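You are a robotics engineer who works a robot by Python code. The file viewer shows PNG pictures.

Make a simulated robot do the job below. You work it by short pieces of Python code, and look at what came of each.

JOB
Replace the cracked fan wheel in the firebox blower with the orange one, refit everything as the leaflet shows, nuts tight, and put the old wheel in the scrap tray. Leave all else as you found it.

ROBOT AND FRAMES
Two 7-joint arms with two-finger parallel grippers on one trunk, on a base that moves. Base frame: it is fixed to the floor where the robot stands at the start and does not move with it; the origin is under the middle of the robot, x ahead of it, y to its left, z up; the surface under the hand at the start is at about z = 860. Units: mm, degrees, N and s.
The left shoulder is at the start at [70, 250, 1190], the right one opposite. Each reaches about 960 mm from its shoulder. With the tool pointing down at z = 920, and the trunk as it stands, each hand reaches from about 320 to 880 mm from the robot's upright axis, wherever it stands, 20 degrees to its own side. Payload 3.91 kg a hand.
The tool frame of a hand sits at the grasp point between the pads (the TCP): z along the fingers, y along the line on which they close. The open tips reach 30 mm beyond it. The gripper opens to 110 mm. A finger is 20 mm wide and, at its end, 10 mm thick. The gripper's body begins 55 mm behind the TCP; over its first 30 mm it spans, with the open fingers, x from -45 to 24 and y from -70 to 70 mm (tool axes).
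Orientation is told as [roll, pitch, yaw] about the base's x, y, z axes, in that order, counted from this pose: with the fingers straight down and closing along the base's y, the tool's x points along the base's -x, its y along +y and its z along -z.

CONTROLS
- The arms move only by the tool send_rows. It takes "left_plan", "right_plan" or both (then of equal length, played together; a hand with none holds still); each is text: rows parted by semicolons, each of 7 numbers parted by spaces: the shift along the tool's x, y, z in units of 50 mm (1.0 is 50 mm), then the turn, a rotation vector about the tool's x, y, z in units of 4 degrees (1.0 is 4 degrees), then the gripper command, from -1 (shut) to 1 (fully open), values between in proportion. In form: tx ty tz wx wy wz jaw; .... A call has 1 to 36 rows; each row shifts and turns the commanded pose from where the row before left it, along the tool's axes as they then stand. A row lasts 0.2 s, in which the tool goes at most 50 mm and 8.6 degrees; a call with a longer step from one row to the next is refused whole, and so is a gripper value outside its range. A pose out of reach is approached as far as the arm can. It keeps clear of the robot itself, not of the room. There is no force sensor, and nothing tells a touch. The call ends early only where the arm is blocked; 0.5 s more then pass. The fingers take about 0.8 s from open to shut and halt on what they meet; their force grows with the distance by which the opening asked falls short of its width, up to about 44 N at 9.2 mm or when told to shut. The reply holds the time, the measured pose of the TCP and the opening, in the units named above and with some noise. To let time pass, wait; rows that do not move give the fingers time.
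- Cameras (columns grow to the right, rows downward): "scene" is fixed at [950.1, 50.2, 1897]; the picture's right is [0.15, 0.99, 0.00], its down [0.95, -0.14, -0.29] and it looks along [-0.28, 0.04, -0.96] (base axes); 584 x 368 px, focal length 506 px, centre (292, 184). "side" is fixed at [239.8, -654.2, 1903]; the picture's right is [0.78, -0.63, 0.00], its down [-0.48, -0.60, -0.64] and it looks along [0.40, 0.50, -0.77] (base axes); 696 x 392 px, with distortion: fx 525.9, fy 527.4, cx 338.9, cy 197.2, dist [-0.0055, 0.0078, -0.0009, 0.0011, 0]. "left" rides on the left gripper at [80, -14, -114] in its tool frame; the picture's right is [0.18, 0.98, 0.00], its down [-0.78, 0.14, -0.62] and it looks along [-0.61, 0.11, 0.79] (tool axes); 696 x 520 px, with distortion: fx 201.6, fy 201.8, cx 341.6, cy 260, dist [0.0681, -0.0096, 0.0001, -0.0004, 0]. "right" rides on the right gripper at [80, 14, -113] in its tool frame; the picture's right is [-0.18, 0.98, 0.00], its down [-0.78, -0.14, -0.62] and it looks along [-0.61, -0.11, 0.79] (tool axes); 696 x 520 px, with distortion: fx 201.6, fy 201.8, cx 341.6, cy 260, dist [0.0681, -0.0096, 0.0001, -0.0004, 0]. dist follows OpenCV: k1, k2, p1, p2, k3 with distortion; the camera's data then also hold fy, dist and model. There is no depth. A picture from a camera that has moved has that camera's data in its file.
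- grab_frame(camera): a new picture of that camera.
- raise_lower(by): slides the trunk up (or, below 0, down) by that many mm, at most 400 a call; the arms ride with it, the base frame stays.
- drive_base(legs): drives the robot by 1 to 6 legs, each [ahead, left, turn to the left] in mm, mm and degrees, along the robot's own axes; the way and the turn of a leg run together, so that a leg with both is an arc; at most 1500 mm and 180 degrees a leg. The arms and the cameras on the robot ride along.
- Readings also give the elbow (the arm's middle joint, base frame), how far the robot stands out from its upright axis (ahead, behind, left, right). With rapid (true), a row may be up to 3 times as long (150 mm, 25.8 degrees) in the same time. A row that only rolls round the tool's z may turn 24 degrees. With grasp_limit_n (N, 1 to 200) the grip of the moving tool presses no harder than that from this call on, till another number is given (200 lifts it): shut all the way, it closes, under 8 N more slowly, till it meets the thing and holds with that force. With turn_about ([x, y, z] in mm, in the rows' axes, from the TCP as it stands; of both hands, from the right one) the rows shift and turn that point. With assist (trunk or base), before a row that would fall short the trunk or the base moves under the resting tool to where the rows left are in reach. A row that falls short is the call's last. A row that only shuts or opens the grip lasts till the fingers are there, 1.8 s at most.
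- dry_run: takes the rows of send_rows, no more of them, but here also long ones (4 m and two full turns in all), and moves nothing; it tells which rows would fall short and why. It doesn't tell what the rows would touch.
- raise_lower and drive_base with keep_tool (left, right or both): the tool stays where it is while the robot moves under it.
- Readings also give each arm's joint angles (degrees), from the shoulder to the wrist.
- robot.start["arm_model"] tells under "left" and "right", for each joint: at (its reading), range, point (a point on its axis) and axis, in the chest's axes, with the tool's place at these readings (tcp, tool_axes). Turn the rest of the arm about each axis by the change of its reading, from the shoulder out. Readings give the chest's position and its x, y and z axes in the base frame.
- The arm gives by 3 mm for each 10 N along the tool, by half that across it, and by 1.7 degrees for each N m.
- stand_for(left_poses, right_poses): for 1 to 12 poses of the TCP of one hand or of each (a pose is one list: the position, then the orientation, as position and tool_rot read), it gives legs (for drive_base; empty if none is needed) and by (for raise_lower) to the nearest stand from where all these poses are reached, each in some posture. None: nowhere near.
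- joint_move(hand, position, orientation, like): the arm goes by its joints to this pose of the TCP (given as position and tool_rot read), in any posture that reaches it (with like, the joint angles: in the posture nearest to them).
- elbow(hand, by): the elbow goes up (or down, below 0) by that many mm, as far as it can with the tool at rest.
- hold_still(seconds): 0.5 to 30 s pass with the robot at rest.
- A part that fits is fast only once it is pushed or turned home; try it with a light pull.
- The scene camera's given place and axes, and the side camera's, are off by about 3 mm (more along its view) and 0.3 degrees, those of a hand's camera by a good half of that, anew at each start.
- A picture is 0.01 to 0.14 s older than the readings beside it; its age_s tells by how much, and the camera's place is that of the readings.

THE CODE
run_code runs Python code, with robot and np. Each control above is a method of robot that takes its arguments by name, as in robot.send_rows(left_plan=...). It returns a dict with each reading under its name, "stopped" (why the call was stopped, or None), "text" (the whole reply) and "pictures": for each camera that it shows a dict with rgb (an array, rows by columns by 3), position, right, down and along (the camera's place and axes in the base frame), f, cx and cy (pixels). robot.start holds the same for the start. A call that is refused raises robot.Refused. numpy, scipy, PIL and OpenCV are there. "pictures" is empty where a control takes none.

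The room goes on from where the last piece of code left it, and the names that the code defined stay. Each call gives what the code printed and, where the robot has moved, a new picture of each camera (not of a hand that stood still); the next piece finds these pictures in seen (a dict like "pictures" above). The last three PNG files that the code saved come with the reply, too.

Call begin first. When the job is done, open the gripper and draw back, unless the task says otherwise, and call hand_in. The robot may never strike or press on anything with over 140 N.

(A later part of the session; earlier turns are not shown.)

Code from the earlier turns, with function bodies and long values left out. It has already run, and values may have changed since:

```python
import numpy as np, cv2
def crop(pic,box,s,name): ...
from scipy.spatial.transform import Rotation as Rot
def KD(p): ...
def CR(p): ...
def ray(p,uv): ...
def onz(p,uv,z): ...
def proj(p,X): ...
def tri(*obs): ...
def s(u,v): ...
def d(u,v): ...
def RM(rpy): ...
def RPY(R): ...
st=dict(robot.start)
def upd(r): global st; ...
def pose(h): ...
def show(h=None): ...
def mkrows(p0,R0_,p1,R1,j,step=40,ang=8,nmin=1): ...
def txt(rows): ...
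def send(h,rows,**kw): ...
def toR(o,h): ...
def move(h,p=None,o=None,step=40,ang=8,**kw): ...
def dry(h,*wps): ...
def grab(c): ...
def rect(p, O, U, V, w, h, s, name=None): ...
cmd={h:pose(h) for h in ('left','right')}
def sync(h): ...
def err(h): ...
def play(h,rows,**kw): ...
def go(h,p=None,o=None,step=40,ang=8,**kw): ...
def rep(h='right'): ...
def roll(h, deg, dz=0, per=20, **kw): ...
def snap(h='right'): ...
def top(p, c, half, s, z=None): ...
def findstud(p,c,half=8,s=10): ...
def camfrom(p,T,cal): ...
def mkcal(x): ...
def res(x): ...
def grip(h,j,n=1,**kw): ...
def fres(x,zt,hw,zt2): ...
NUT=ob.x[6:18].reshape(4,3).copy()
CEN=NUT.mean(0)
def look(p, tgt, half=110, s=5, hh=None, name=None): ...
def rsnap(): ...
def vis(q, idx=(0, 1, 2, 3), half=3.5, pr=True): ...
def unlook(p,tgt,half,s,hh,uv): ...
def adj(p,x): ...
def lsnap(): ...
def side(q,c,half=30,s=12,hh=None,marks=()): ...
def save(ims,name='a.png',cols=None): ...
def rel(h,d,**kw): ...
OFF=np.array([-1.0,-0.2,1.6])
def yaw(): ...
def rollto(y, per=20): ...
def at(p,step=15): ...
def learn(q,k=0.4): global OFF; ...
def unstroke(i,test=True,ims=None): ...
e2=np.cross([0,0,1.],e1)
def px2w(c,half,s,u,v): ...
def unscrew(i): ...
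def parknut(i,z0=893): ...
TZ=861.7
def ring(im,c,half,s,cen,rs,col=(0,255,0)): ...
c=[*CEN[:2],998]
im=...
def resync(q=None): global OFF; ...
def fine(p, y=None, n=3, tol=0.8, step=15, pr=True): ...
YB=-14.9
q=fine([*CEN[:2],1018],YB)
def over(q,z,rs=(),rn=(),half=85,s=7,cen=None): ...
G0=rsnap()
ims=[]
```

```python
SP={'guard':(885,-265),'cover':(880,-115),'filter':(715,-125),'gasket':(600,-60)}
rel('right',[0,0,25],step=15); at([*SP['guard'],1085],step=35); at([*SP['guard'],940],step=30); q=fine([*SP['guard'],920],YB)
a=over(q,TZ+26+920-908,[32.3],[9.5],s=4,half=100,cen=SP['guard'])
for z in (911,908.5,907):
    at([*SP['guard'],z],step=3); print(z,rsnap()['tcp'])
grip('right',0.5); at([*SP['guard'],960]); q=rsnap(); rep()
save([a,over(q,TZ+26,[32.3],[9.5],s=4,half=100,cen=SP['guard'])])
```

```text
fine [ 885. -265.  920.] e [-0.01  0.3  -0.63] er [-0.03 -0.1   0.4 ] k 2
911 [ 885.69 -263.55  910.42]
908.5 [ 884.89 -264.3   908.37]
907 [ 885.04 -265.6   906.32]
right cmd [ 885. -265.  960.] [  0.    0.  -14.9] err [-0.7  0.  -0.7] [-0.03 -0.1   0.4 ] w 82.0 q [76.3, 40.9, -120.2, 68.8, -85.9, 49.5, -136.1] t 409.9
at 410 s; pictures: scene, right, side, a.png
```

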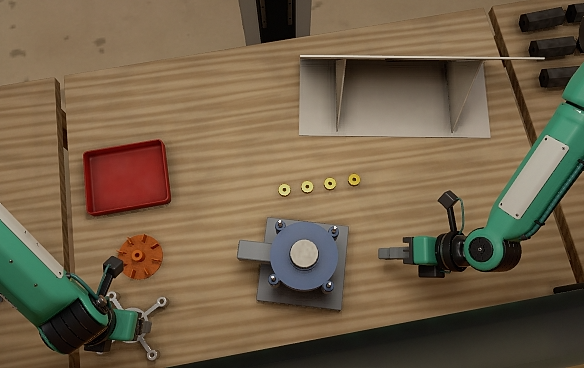

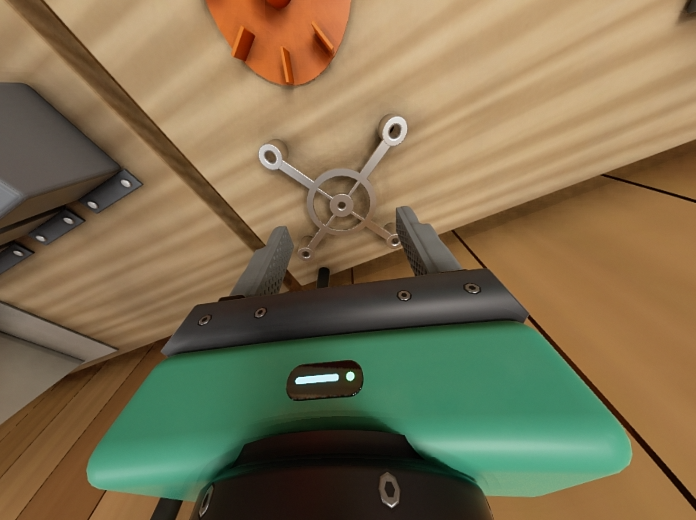

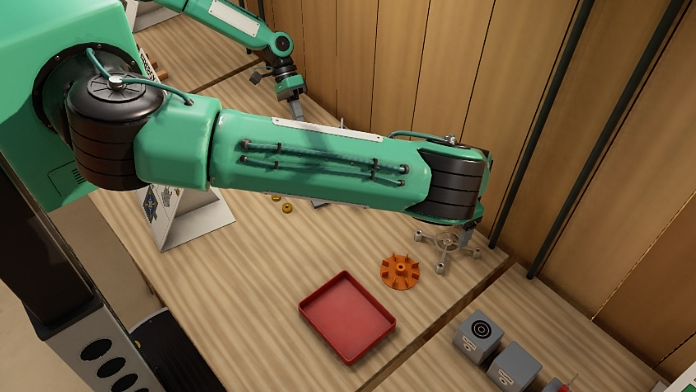

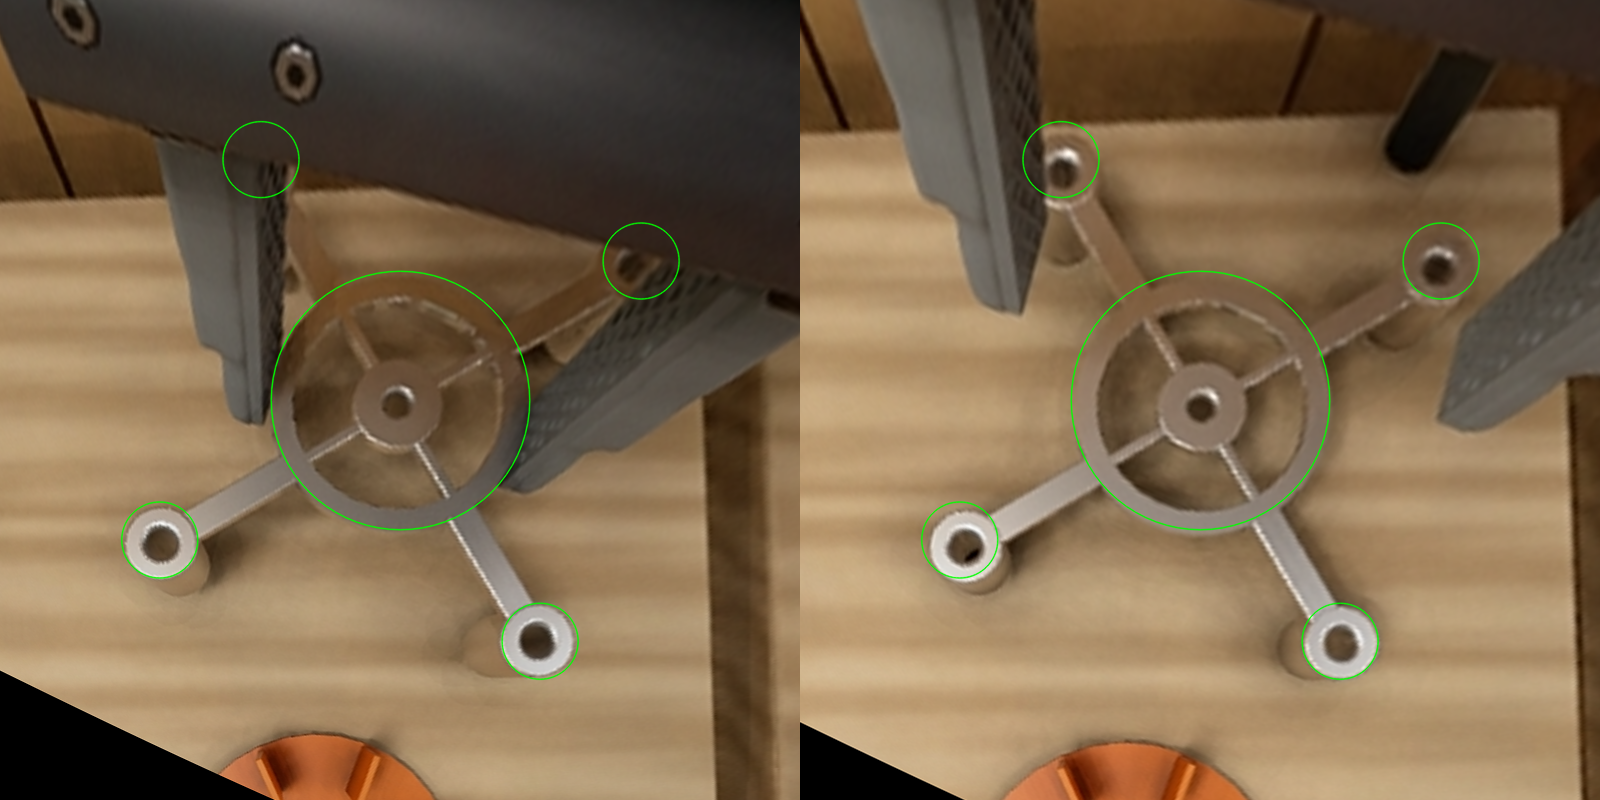

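```python
at([860,-230,1075],step=35); at([*CEN[:2],1075],step=40); grip('right',0.25); fine([*CEN[:2],1040],YB); q=fine([*CEN[:2],1015.5],YB)
a=over(q,994,[24.7],[],s=8,half=45)
grip('right',-1,grasp_limit_n=12); rep(); F0=rsnap(); print(F0['tcp'])
ims=[]
for dz in (5,25):
    rel('right',[0,0,dz],step=4); ims.append(side(lsnap(),[*CEN[:2],1000],100,6,42)); print(rsnap()['tcp'],st['right_gripper_width'])
save(ims,cols=1); save([a],'b.png')
```

```text
fine [ 812.78   82.95 1040.  ] e [-0.63 -0.52  0.18] er [ 0.03  0.1  -0.1 ] k 1
fine [ 812.78   82.95 1015.5 ] e [ 0.77 -0.52  0.68] er [ 0.03  0.1  -0.1 ] k 0
right cmd [ 812.78   82.95 1015.5 ] [  0.    0.  -14.9] err [-0.28 -1.05 -0.6 ] [ 0.1  -0.03 -0.1 ] w 47.8 q [81.3, 14.3, -118.7, 85.0, -97.1, 58.8, -90.0] t 419.6
[ 812.57   81.65 1015.09]
[ 813.12   82.3  1020.74] 47.8
[ 812.97   81.85 1045.19] 47.8
at 422 s; pictures: scene, right, side, a.png, b.png
```

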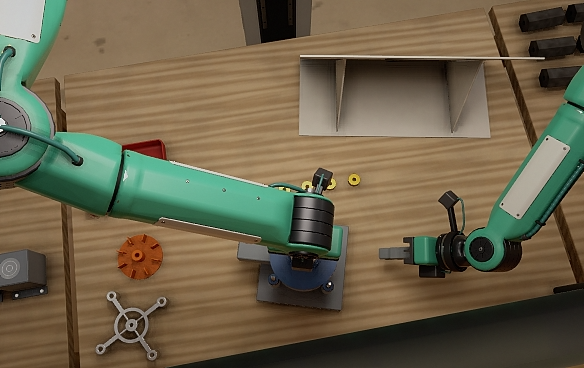

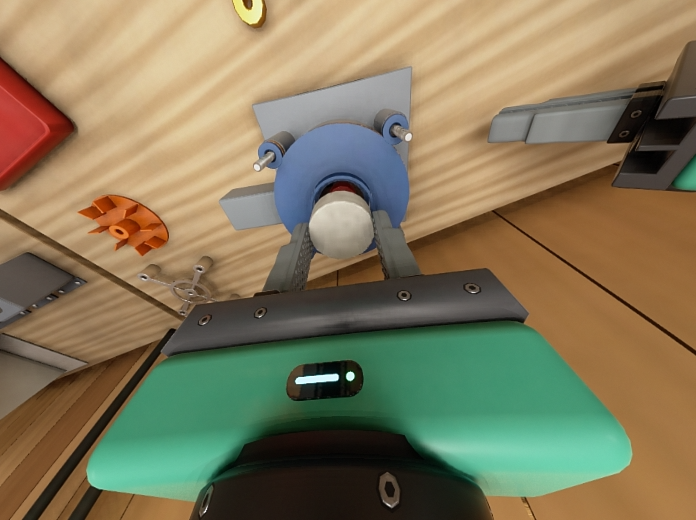

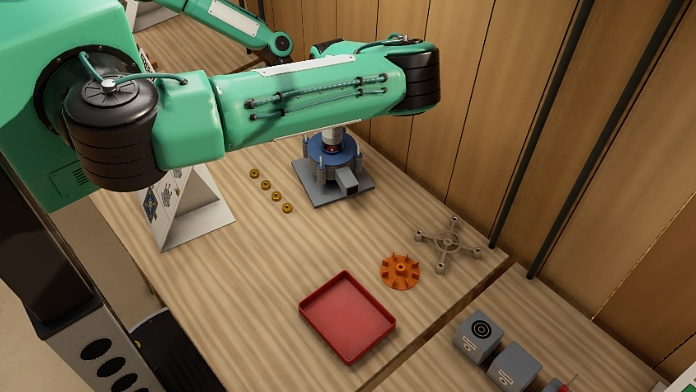

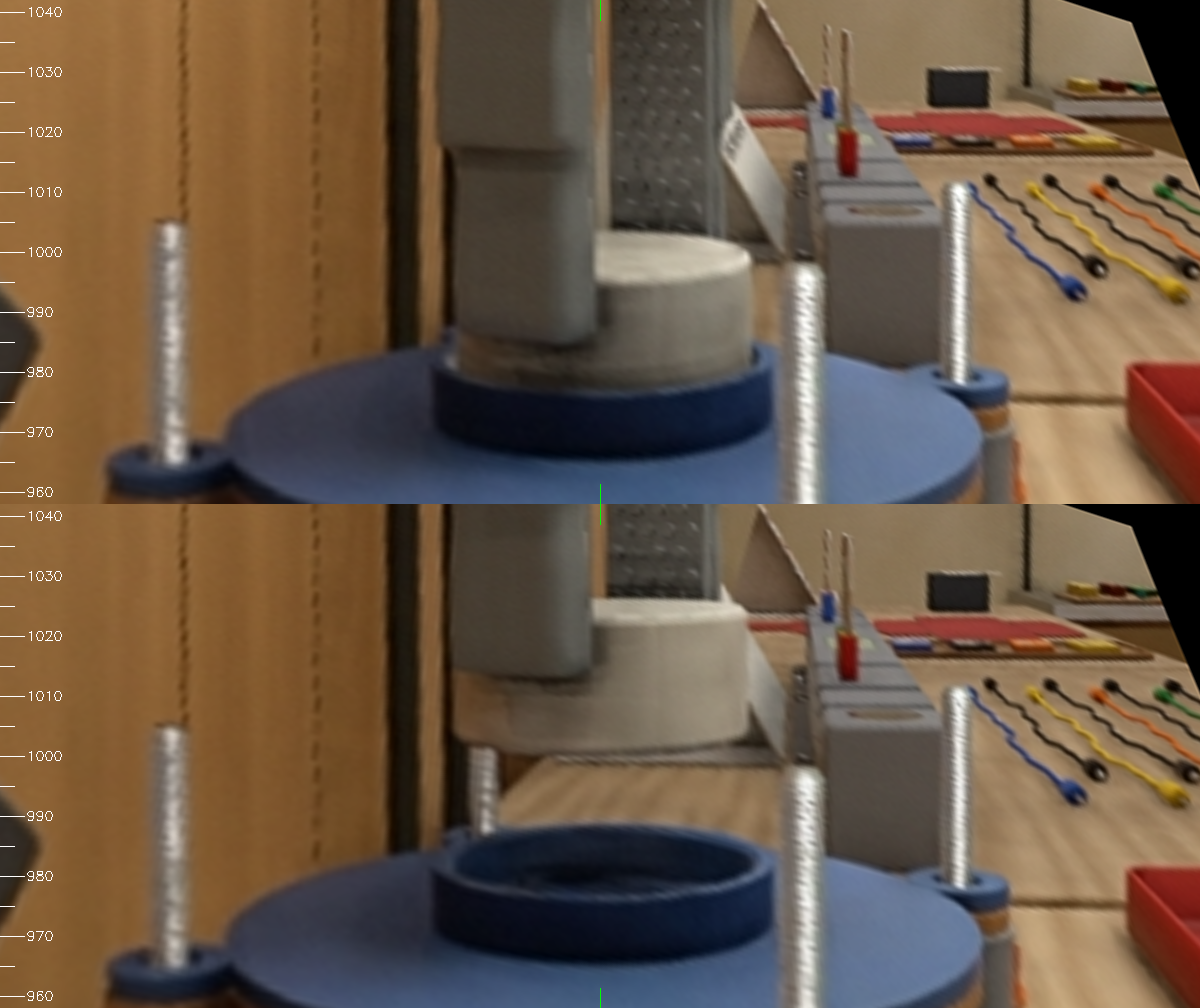

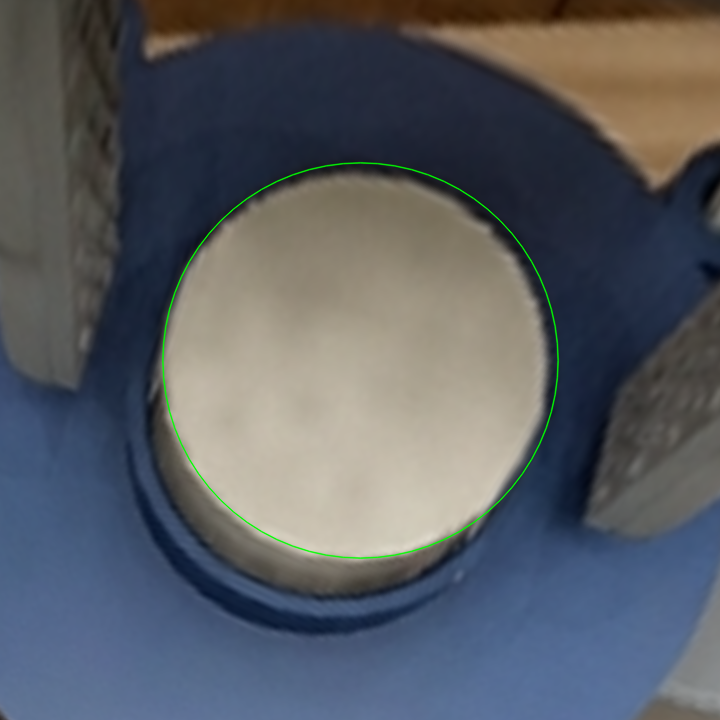

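```python
rel('right',[0,0,35],step=15); at([*SP['filter'],1080],step=35); at([*SP['filter'],935],step=30); q=fine([*SP['filter'],912],YB)
for z in (905.5,903,901.5):
    at([*SP['filter'],z],step=3); print(z,rsnap()['tcp'])
grip('right',0.4); at([*SP['filter'],950]); q=rsnap(); a=over(q,TZ+20,[24],[],s=8,half=45,cen=SP['filter'])
at([*SP['filter'],1075],step=40); at([*CEN[:2],1075],step=40); q=fine([*CEN[:2],1045],YB); C_top=q
b=over(q,973,[60],[9.5],s=6,half=85)
q=fine([*CEN[:2],1005],YB); save([a],'a.png'); save([b],'b.png'); save([over(q,983,[28],[],s=8,half=45), cv2.resize(side(lsnap(),[*CEN[:2],985],60,6,60),(720,720))],'c.png')
```

```text
fine [ 715. -125.  912.] e [-0.58 -0.75  0.44] er [ 0.1  -0.03 -0.1 ] k 1
905.5 [ 715.07 -125.6   904.94]
903 [ 714.72 -125.15  903.29]
901.5 [ 714.77 -125.15  902.99]
fine [ 812.78   82.95 1045.  ] e [-0.13  0.23 -0.22] er [ 0.03  0.1  -0.1 ] k 1
fine [ 812.78   82.95 1005.  ] e [ 0.94 -0.14  0.33] er [ 0.03  0.1  -0.2 ] k 2
at 439 s; pictures: scene, right, side, a.png, b.png, c.png
```

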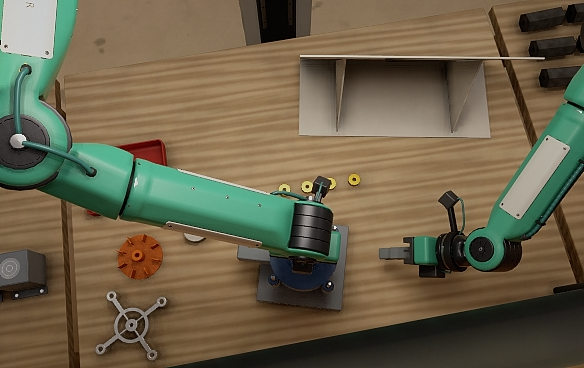

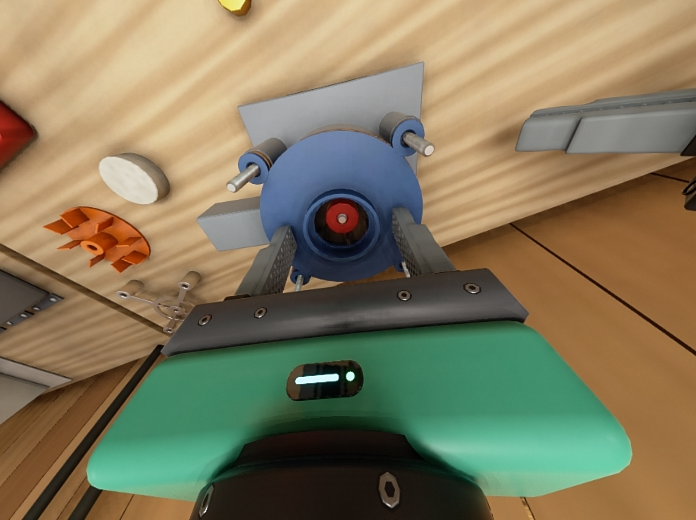

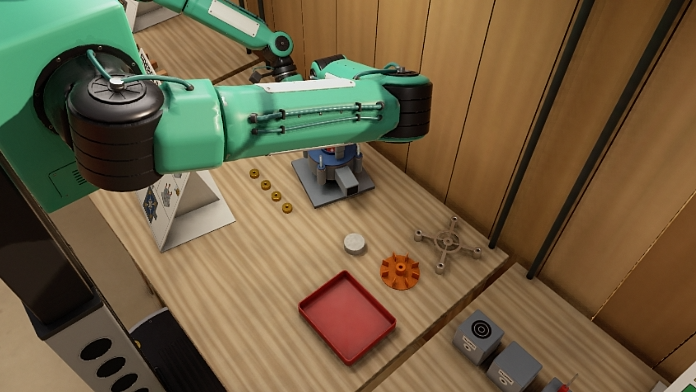

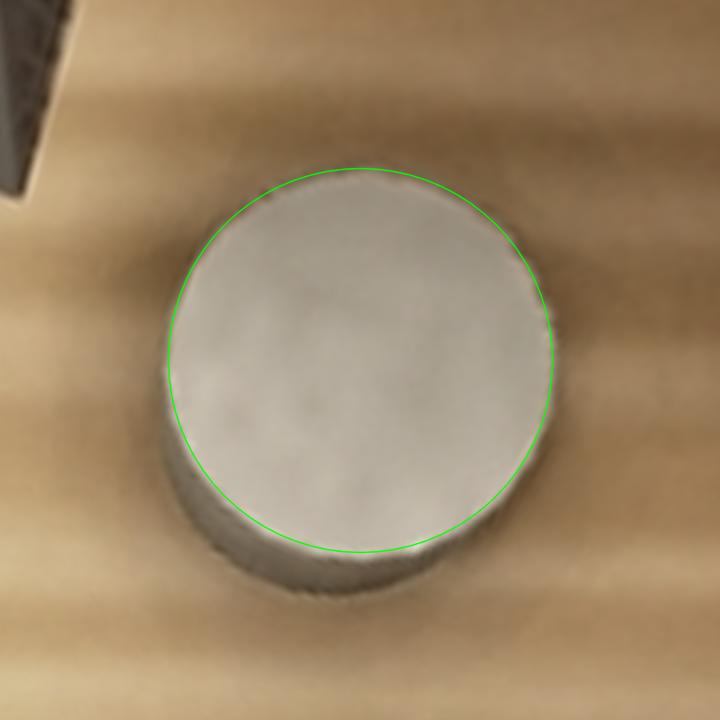

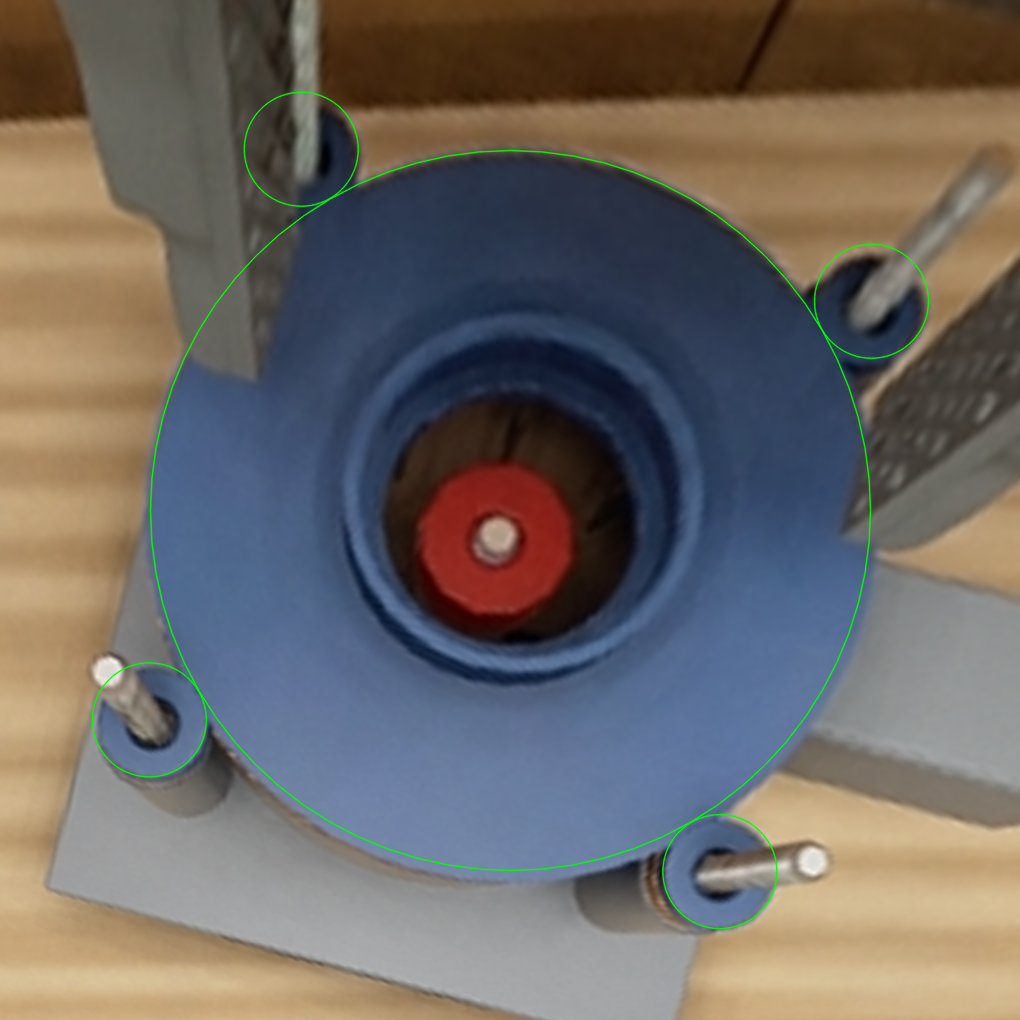

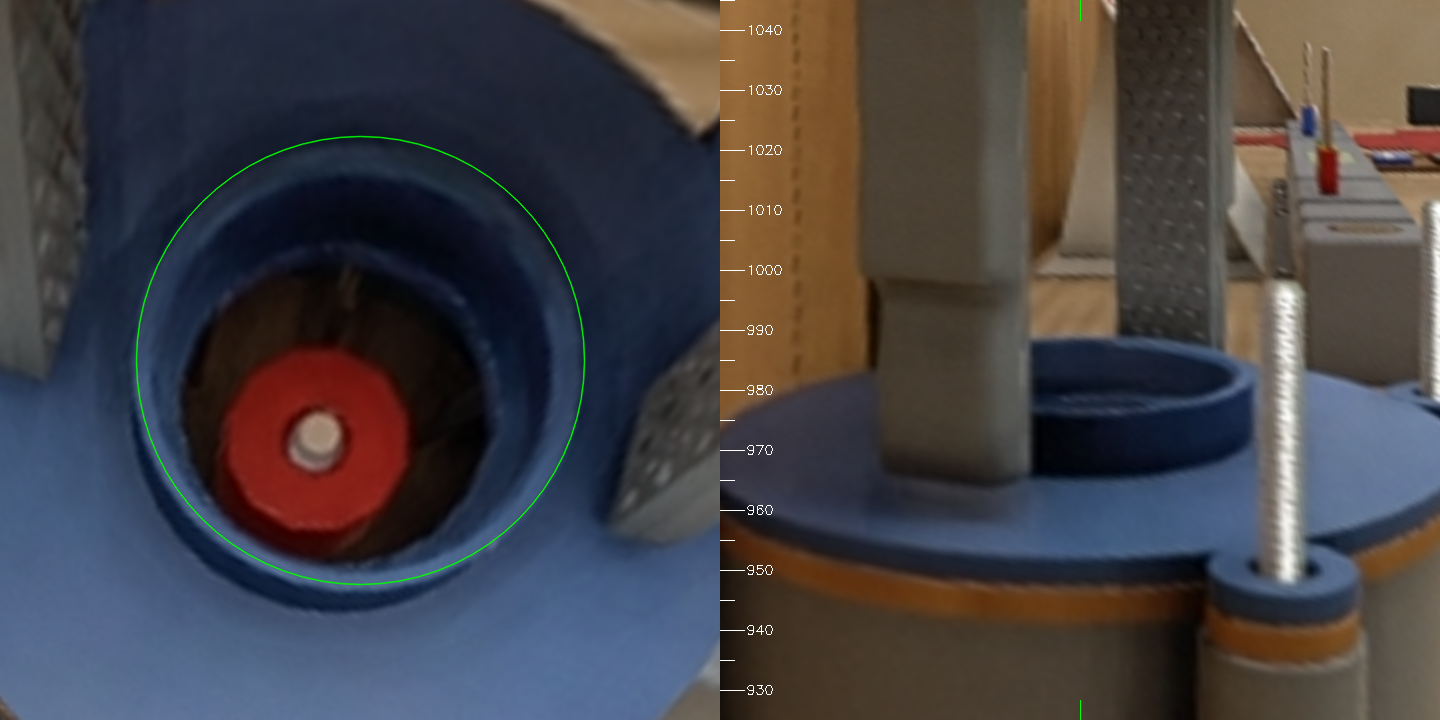

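```python
grip('right',-1,grasp_limit_n=200); rep(); C0=rsnap(); print(C0['tcp'])
ims=[]
for dz in (6,16,26):
    rel('right',[0,0,dz],step=3); ims.append(side(lsnap(),[*CEN[:2],985],100,6,45)); print(rsnap()['tcp'],st['right_gripper_width'])
save(ims,cols=1); C1=rsnap()
```

```text
right cmd [ 812.78   82.95 1005.  ] [  0.    0.  -14.9] err [ 0.62 -0.05  1.1 ] [-0.15 -0.17 -0.  ] w 57.5 q [76.3, 15.6, -112.8, 83.8, -102.1, 62.8, -91.1] t 440.7
[ 813.59   82.87 1005.7 ]
[ 813.82   81.95 1010.89] 57.5
[ 814.29   82.37 1027.1 ] 57.5
[ 814.02   81.48 1053.43] 57.5
at 445 s; pictures: scene, right, side, a.png
```

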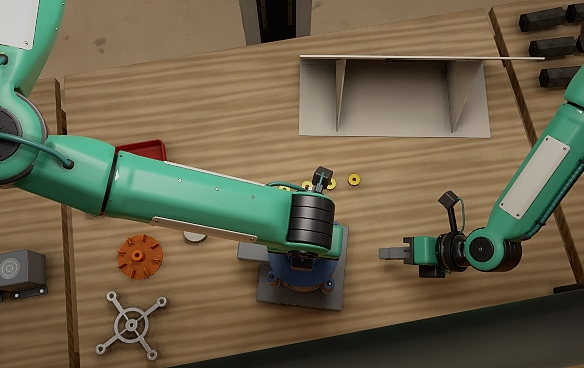

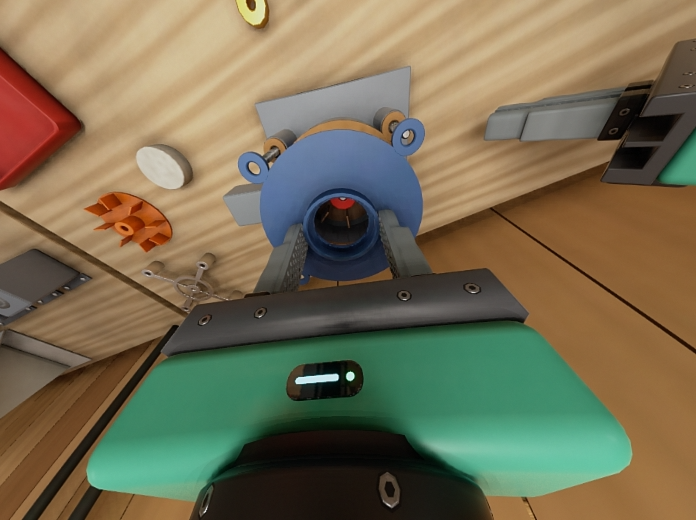

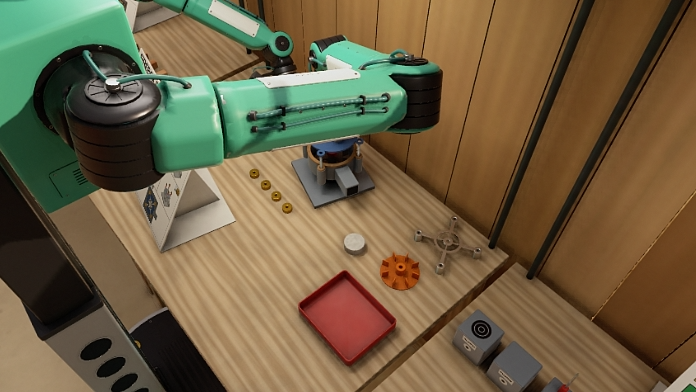

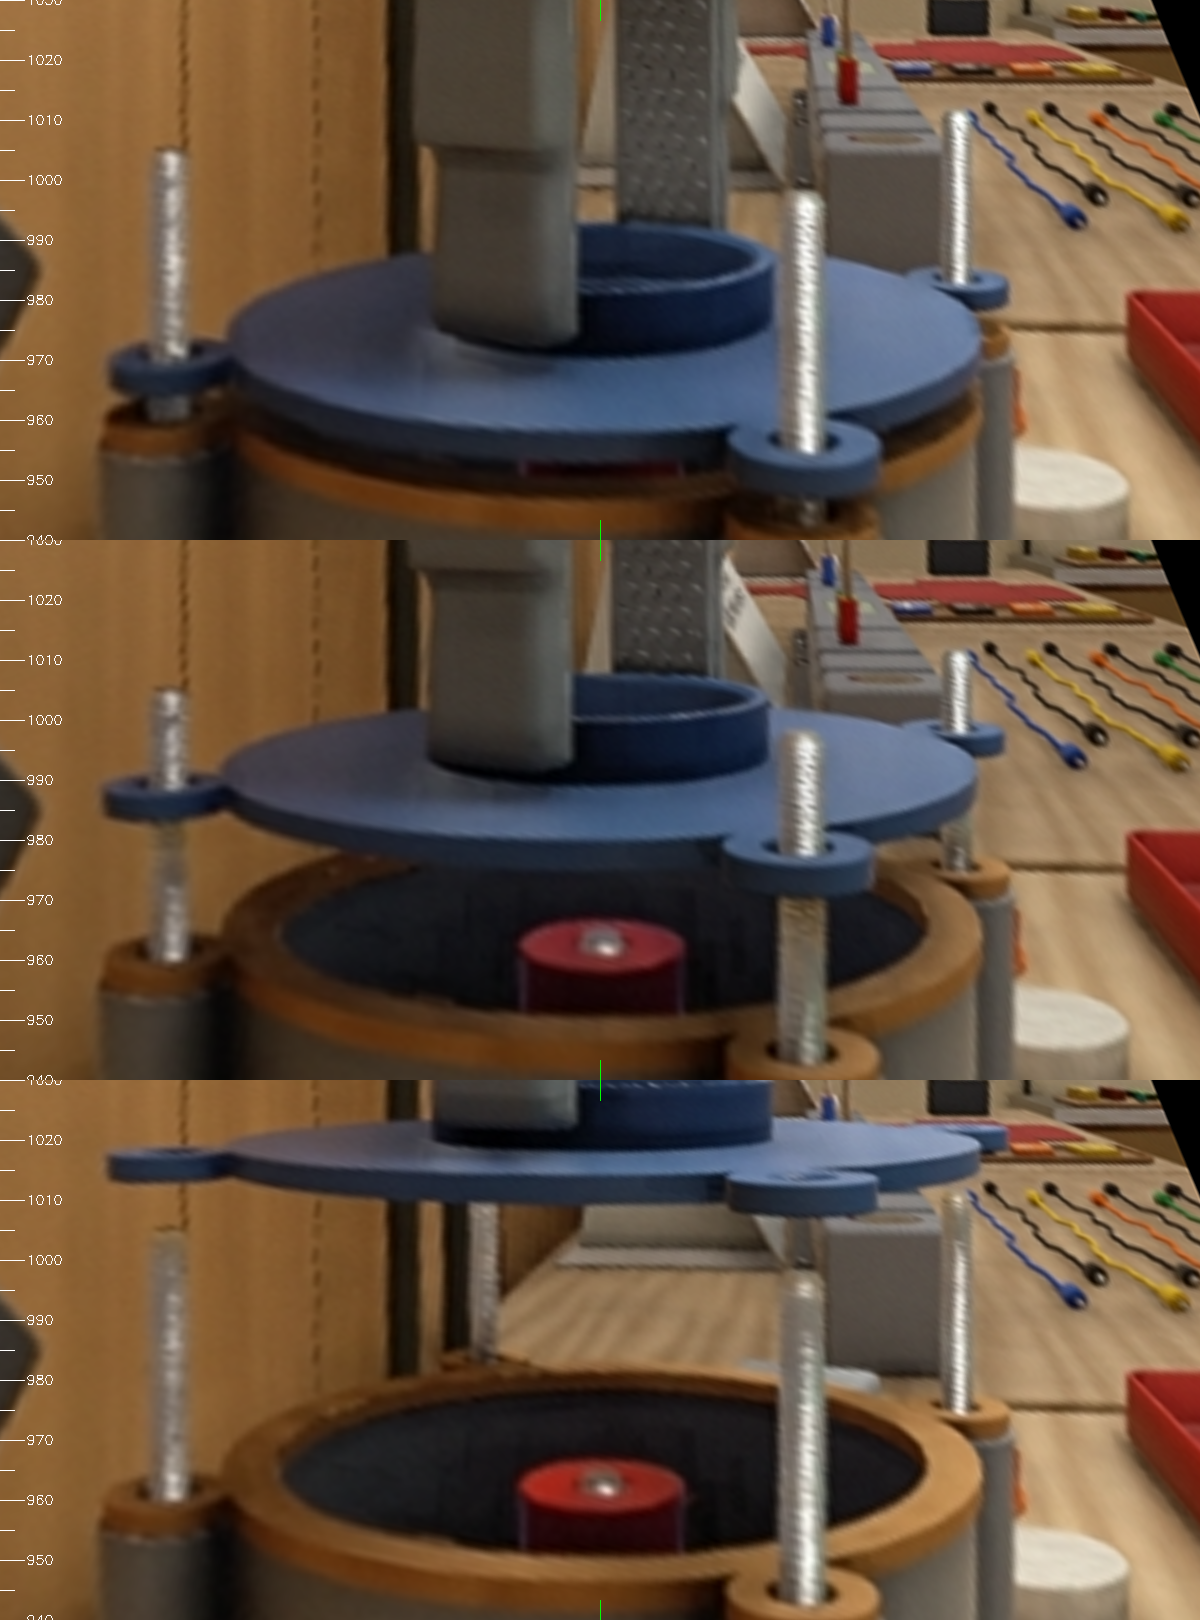

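```python
rel('right',[0,0,25],step=15); at([*SP['cover'],1080],step=35); at([*SP['cover'],930],step=30); q=fine([*SP['cover'],908],YB)
for z in (901.5,899,897.5):
    at([*SP['cover'],z],step=3); print(z,rsnap()['tcp'])
grip('right',0.4); at([*SP['cover'],950]); q=rsnap(); a=over(q,TZ+4,[61],[9.5],s=5,half=85,cen=SP['cover'])
at([*SP['cover'],1075],step=40); at([CEN[0]+60,CEN[1]-15,1075],step=40); q=fine([CEN[0]+60,CEN[1]-15,1050],YB); H1=q
q=fine([*CEN[:2],1045],YB); H2=q
def gam(im,g=0.6): return np.clip((im/255.)**g*255,0,255).astype('u1')
save([a]); save([gam(over(H1,968,[52,61],[9.5],s=8,half=80))],'b.png'); save([gam(over(H2,968,[52,61],[9.5],s=8,half=80))],'c.png')
```

```text
fine [ 880. -115.  908.] e [-0.55 -0.2  -0.32] er [-0.12 -0.07 -0.  ] k 1
901.5 [ 880.25 -116.    901.98]
899 [ 880.1  -116.05  899.43]
897.5 [ 880.2  -116.9   897.43]
fine [ 872.78   67.95 1050.  ] e [ 0.38 -0.26  0.24] er [-0.05 -0.19 -0.2 ] k 1
fine [ 812.78   82.95 1045.  ] e [ 1.11  0.01 -0.29] er [-0.17  0.15 -0.3 ] k 2
at 463 s; pictures: scene, right, side, a.png, b.png, c.png
```

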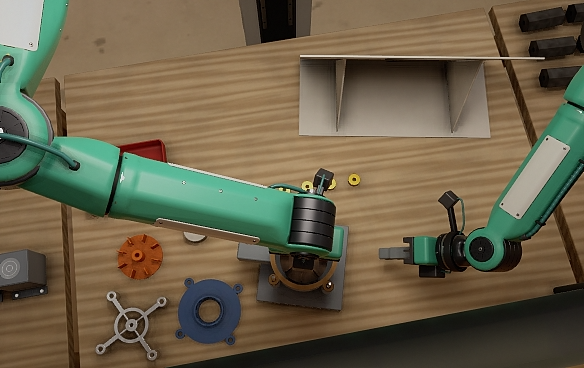

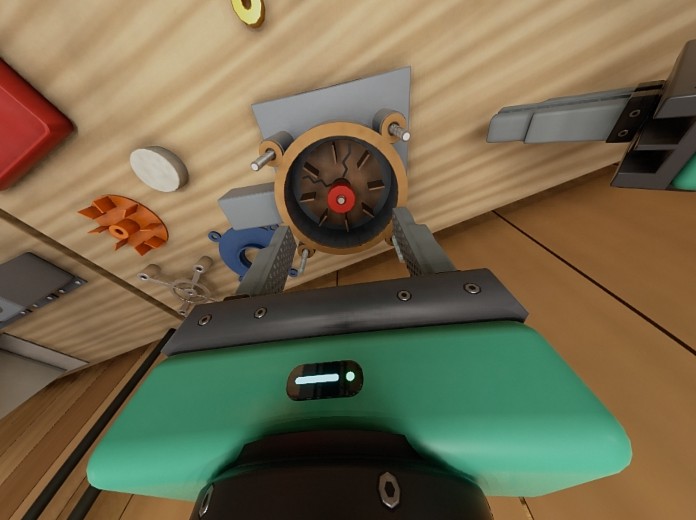

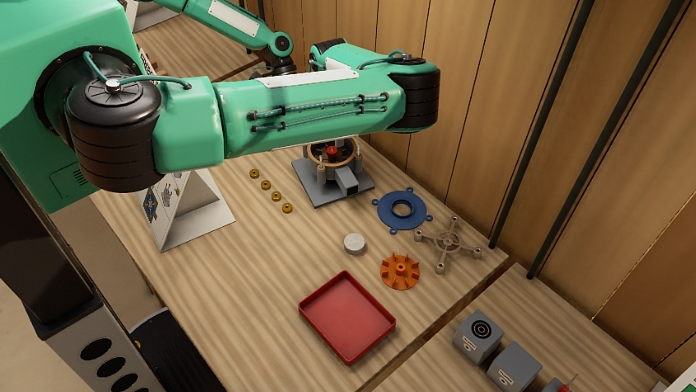

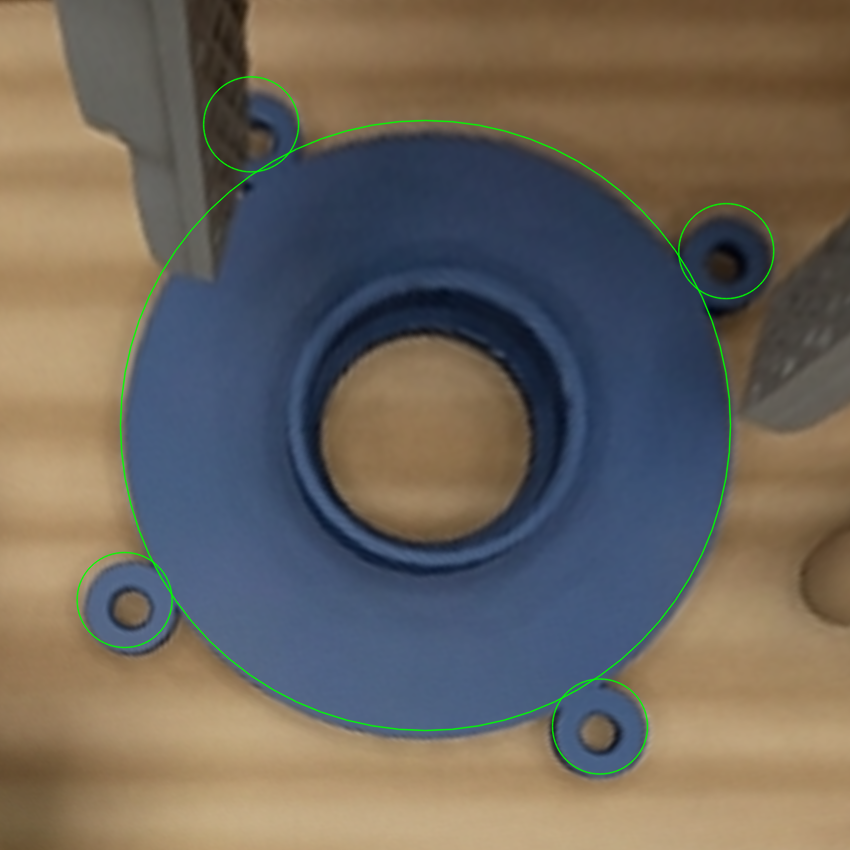

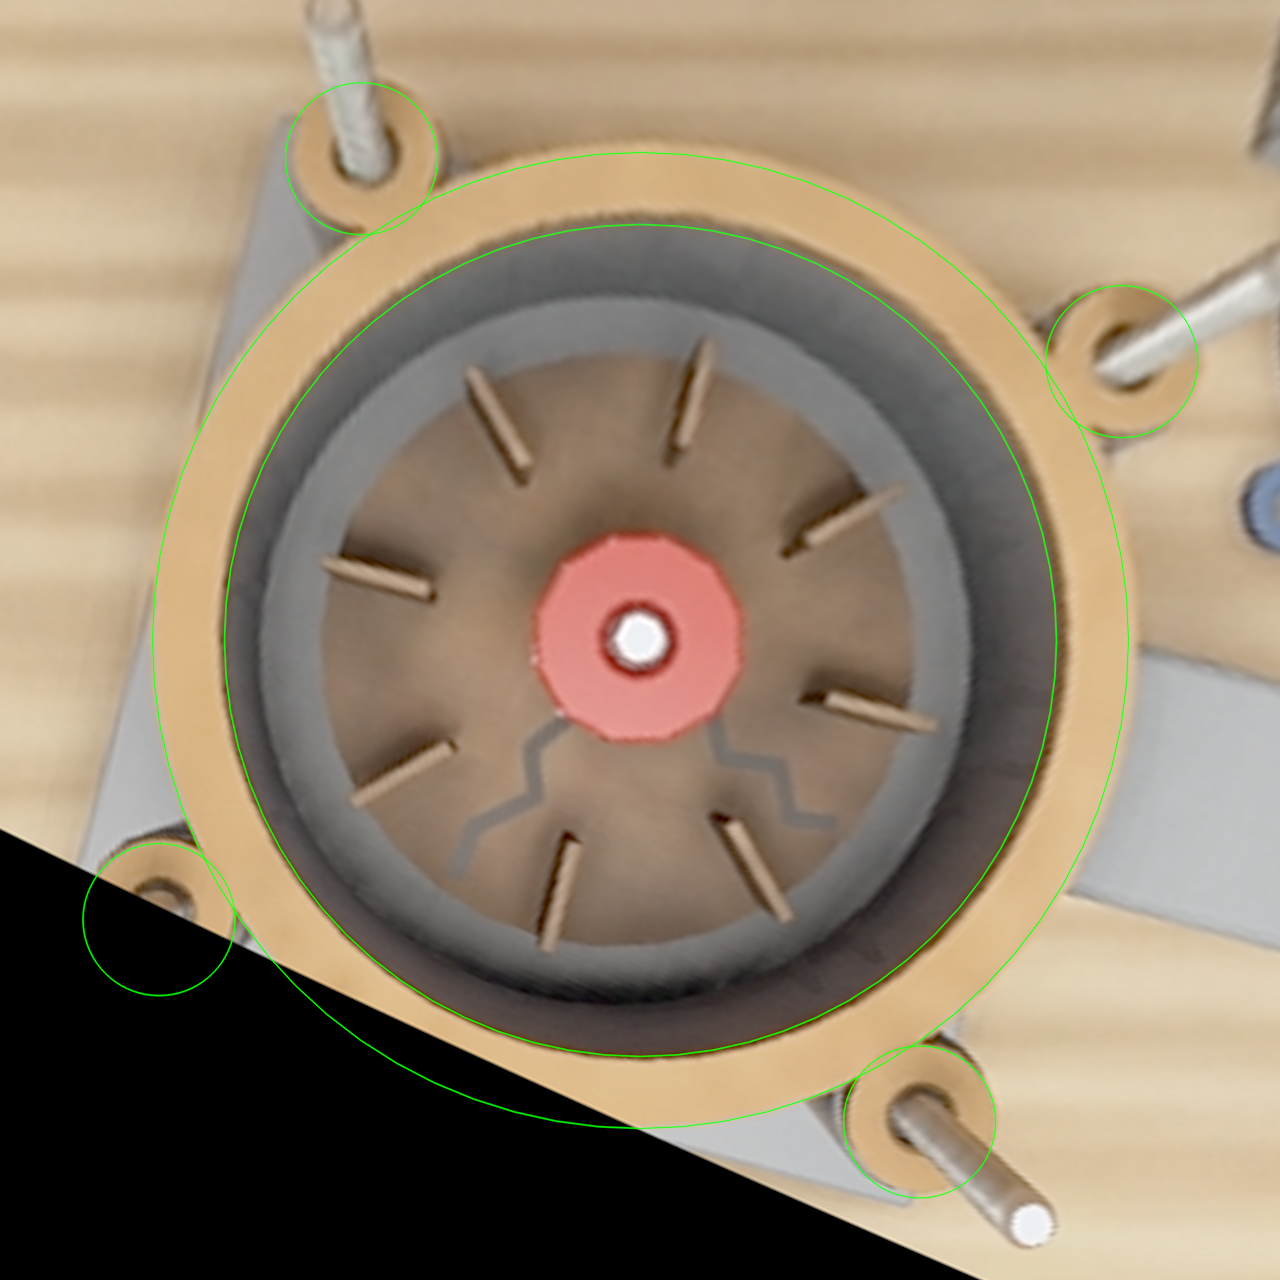

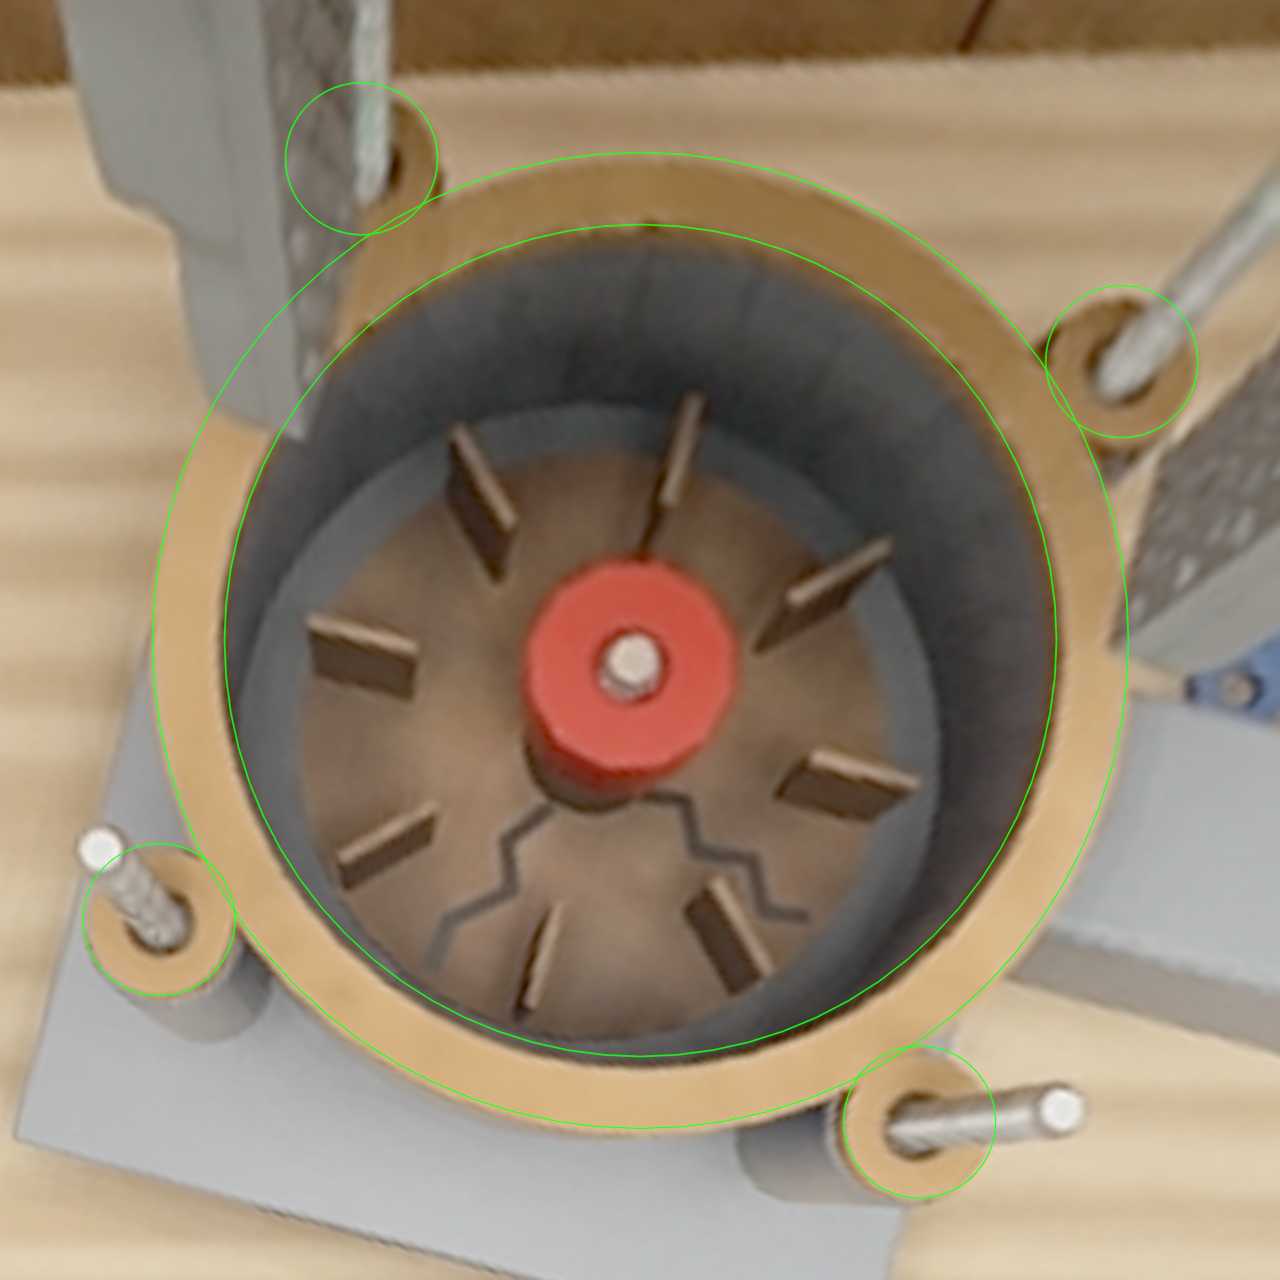

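```python
GP=CEN[:2]+56.8*e2[:2]
grip('right',-0.55); q=fine([*GP,1030],YB); q=fine([*GP,1003],YB); q=fine([*GP,995.5],YB,tol=0.6)
save([gam(over(q,968.5,[52.3,61.3],[9.5],s=7,half=85),0.8)],'b.png'); save([side(lsnap(),[*GP,972],40,14,22)])
```

```text
fine [ 827.38  137.85 1030.  ] e [0.35 0.12 0.15] er [-0.24  0.27 -0.1 ] k 2
fine [ 827.38  137.85 1003.  ] e [0.21 0.45 0.51] er [ 0.14 -0.24 -0.1 ] k 2
fine [827.38 137.85 995.5 ] e [ 0.71  0.31 -0.39] er [ 0.2   0.36 -0.1 ] k 2
at 470 s; pictures: scene, right, side, b.png, a.png
```

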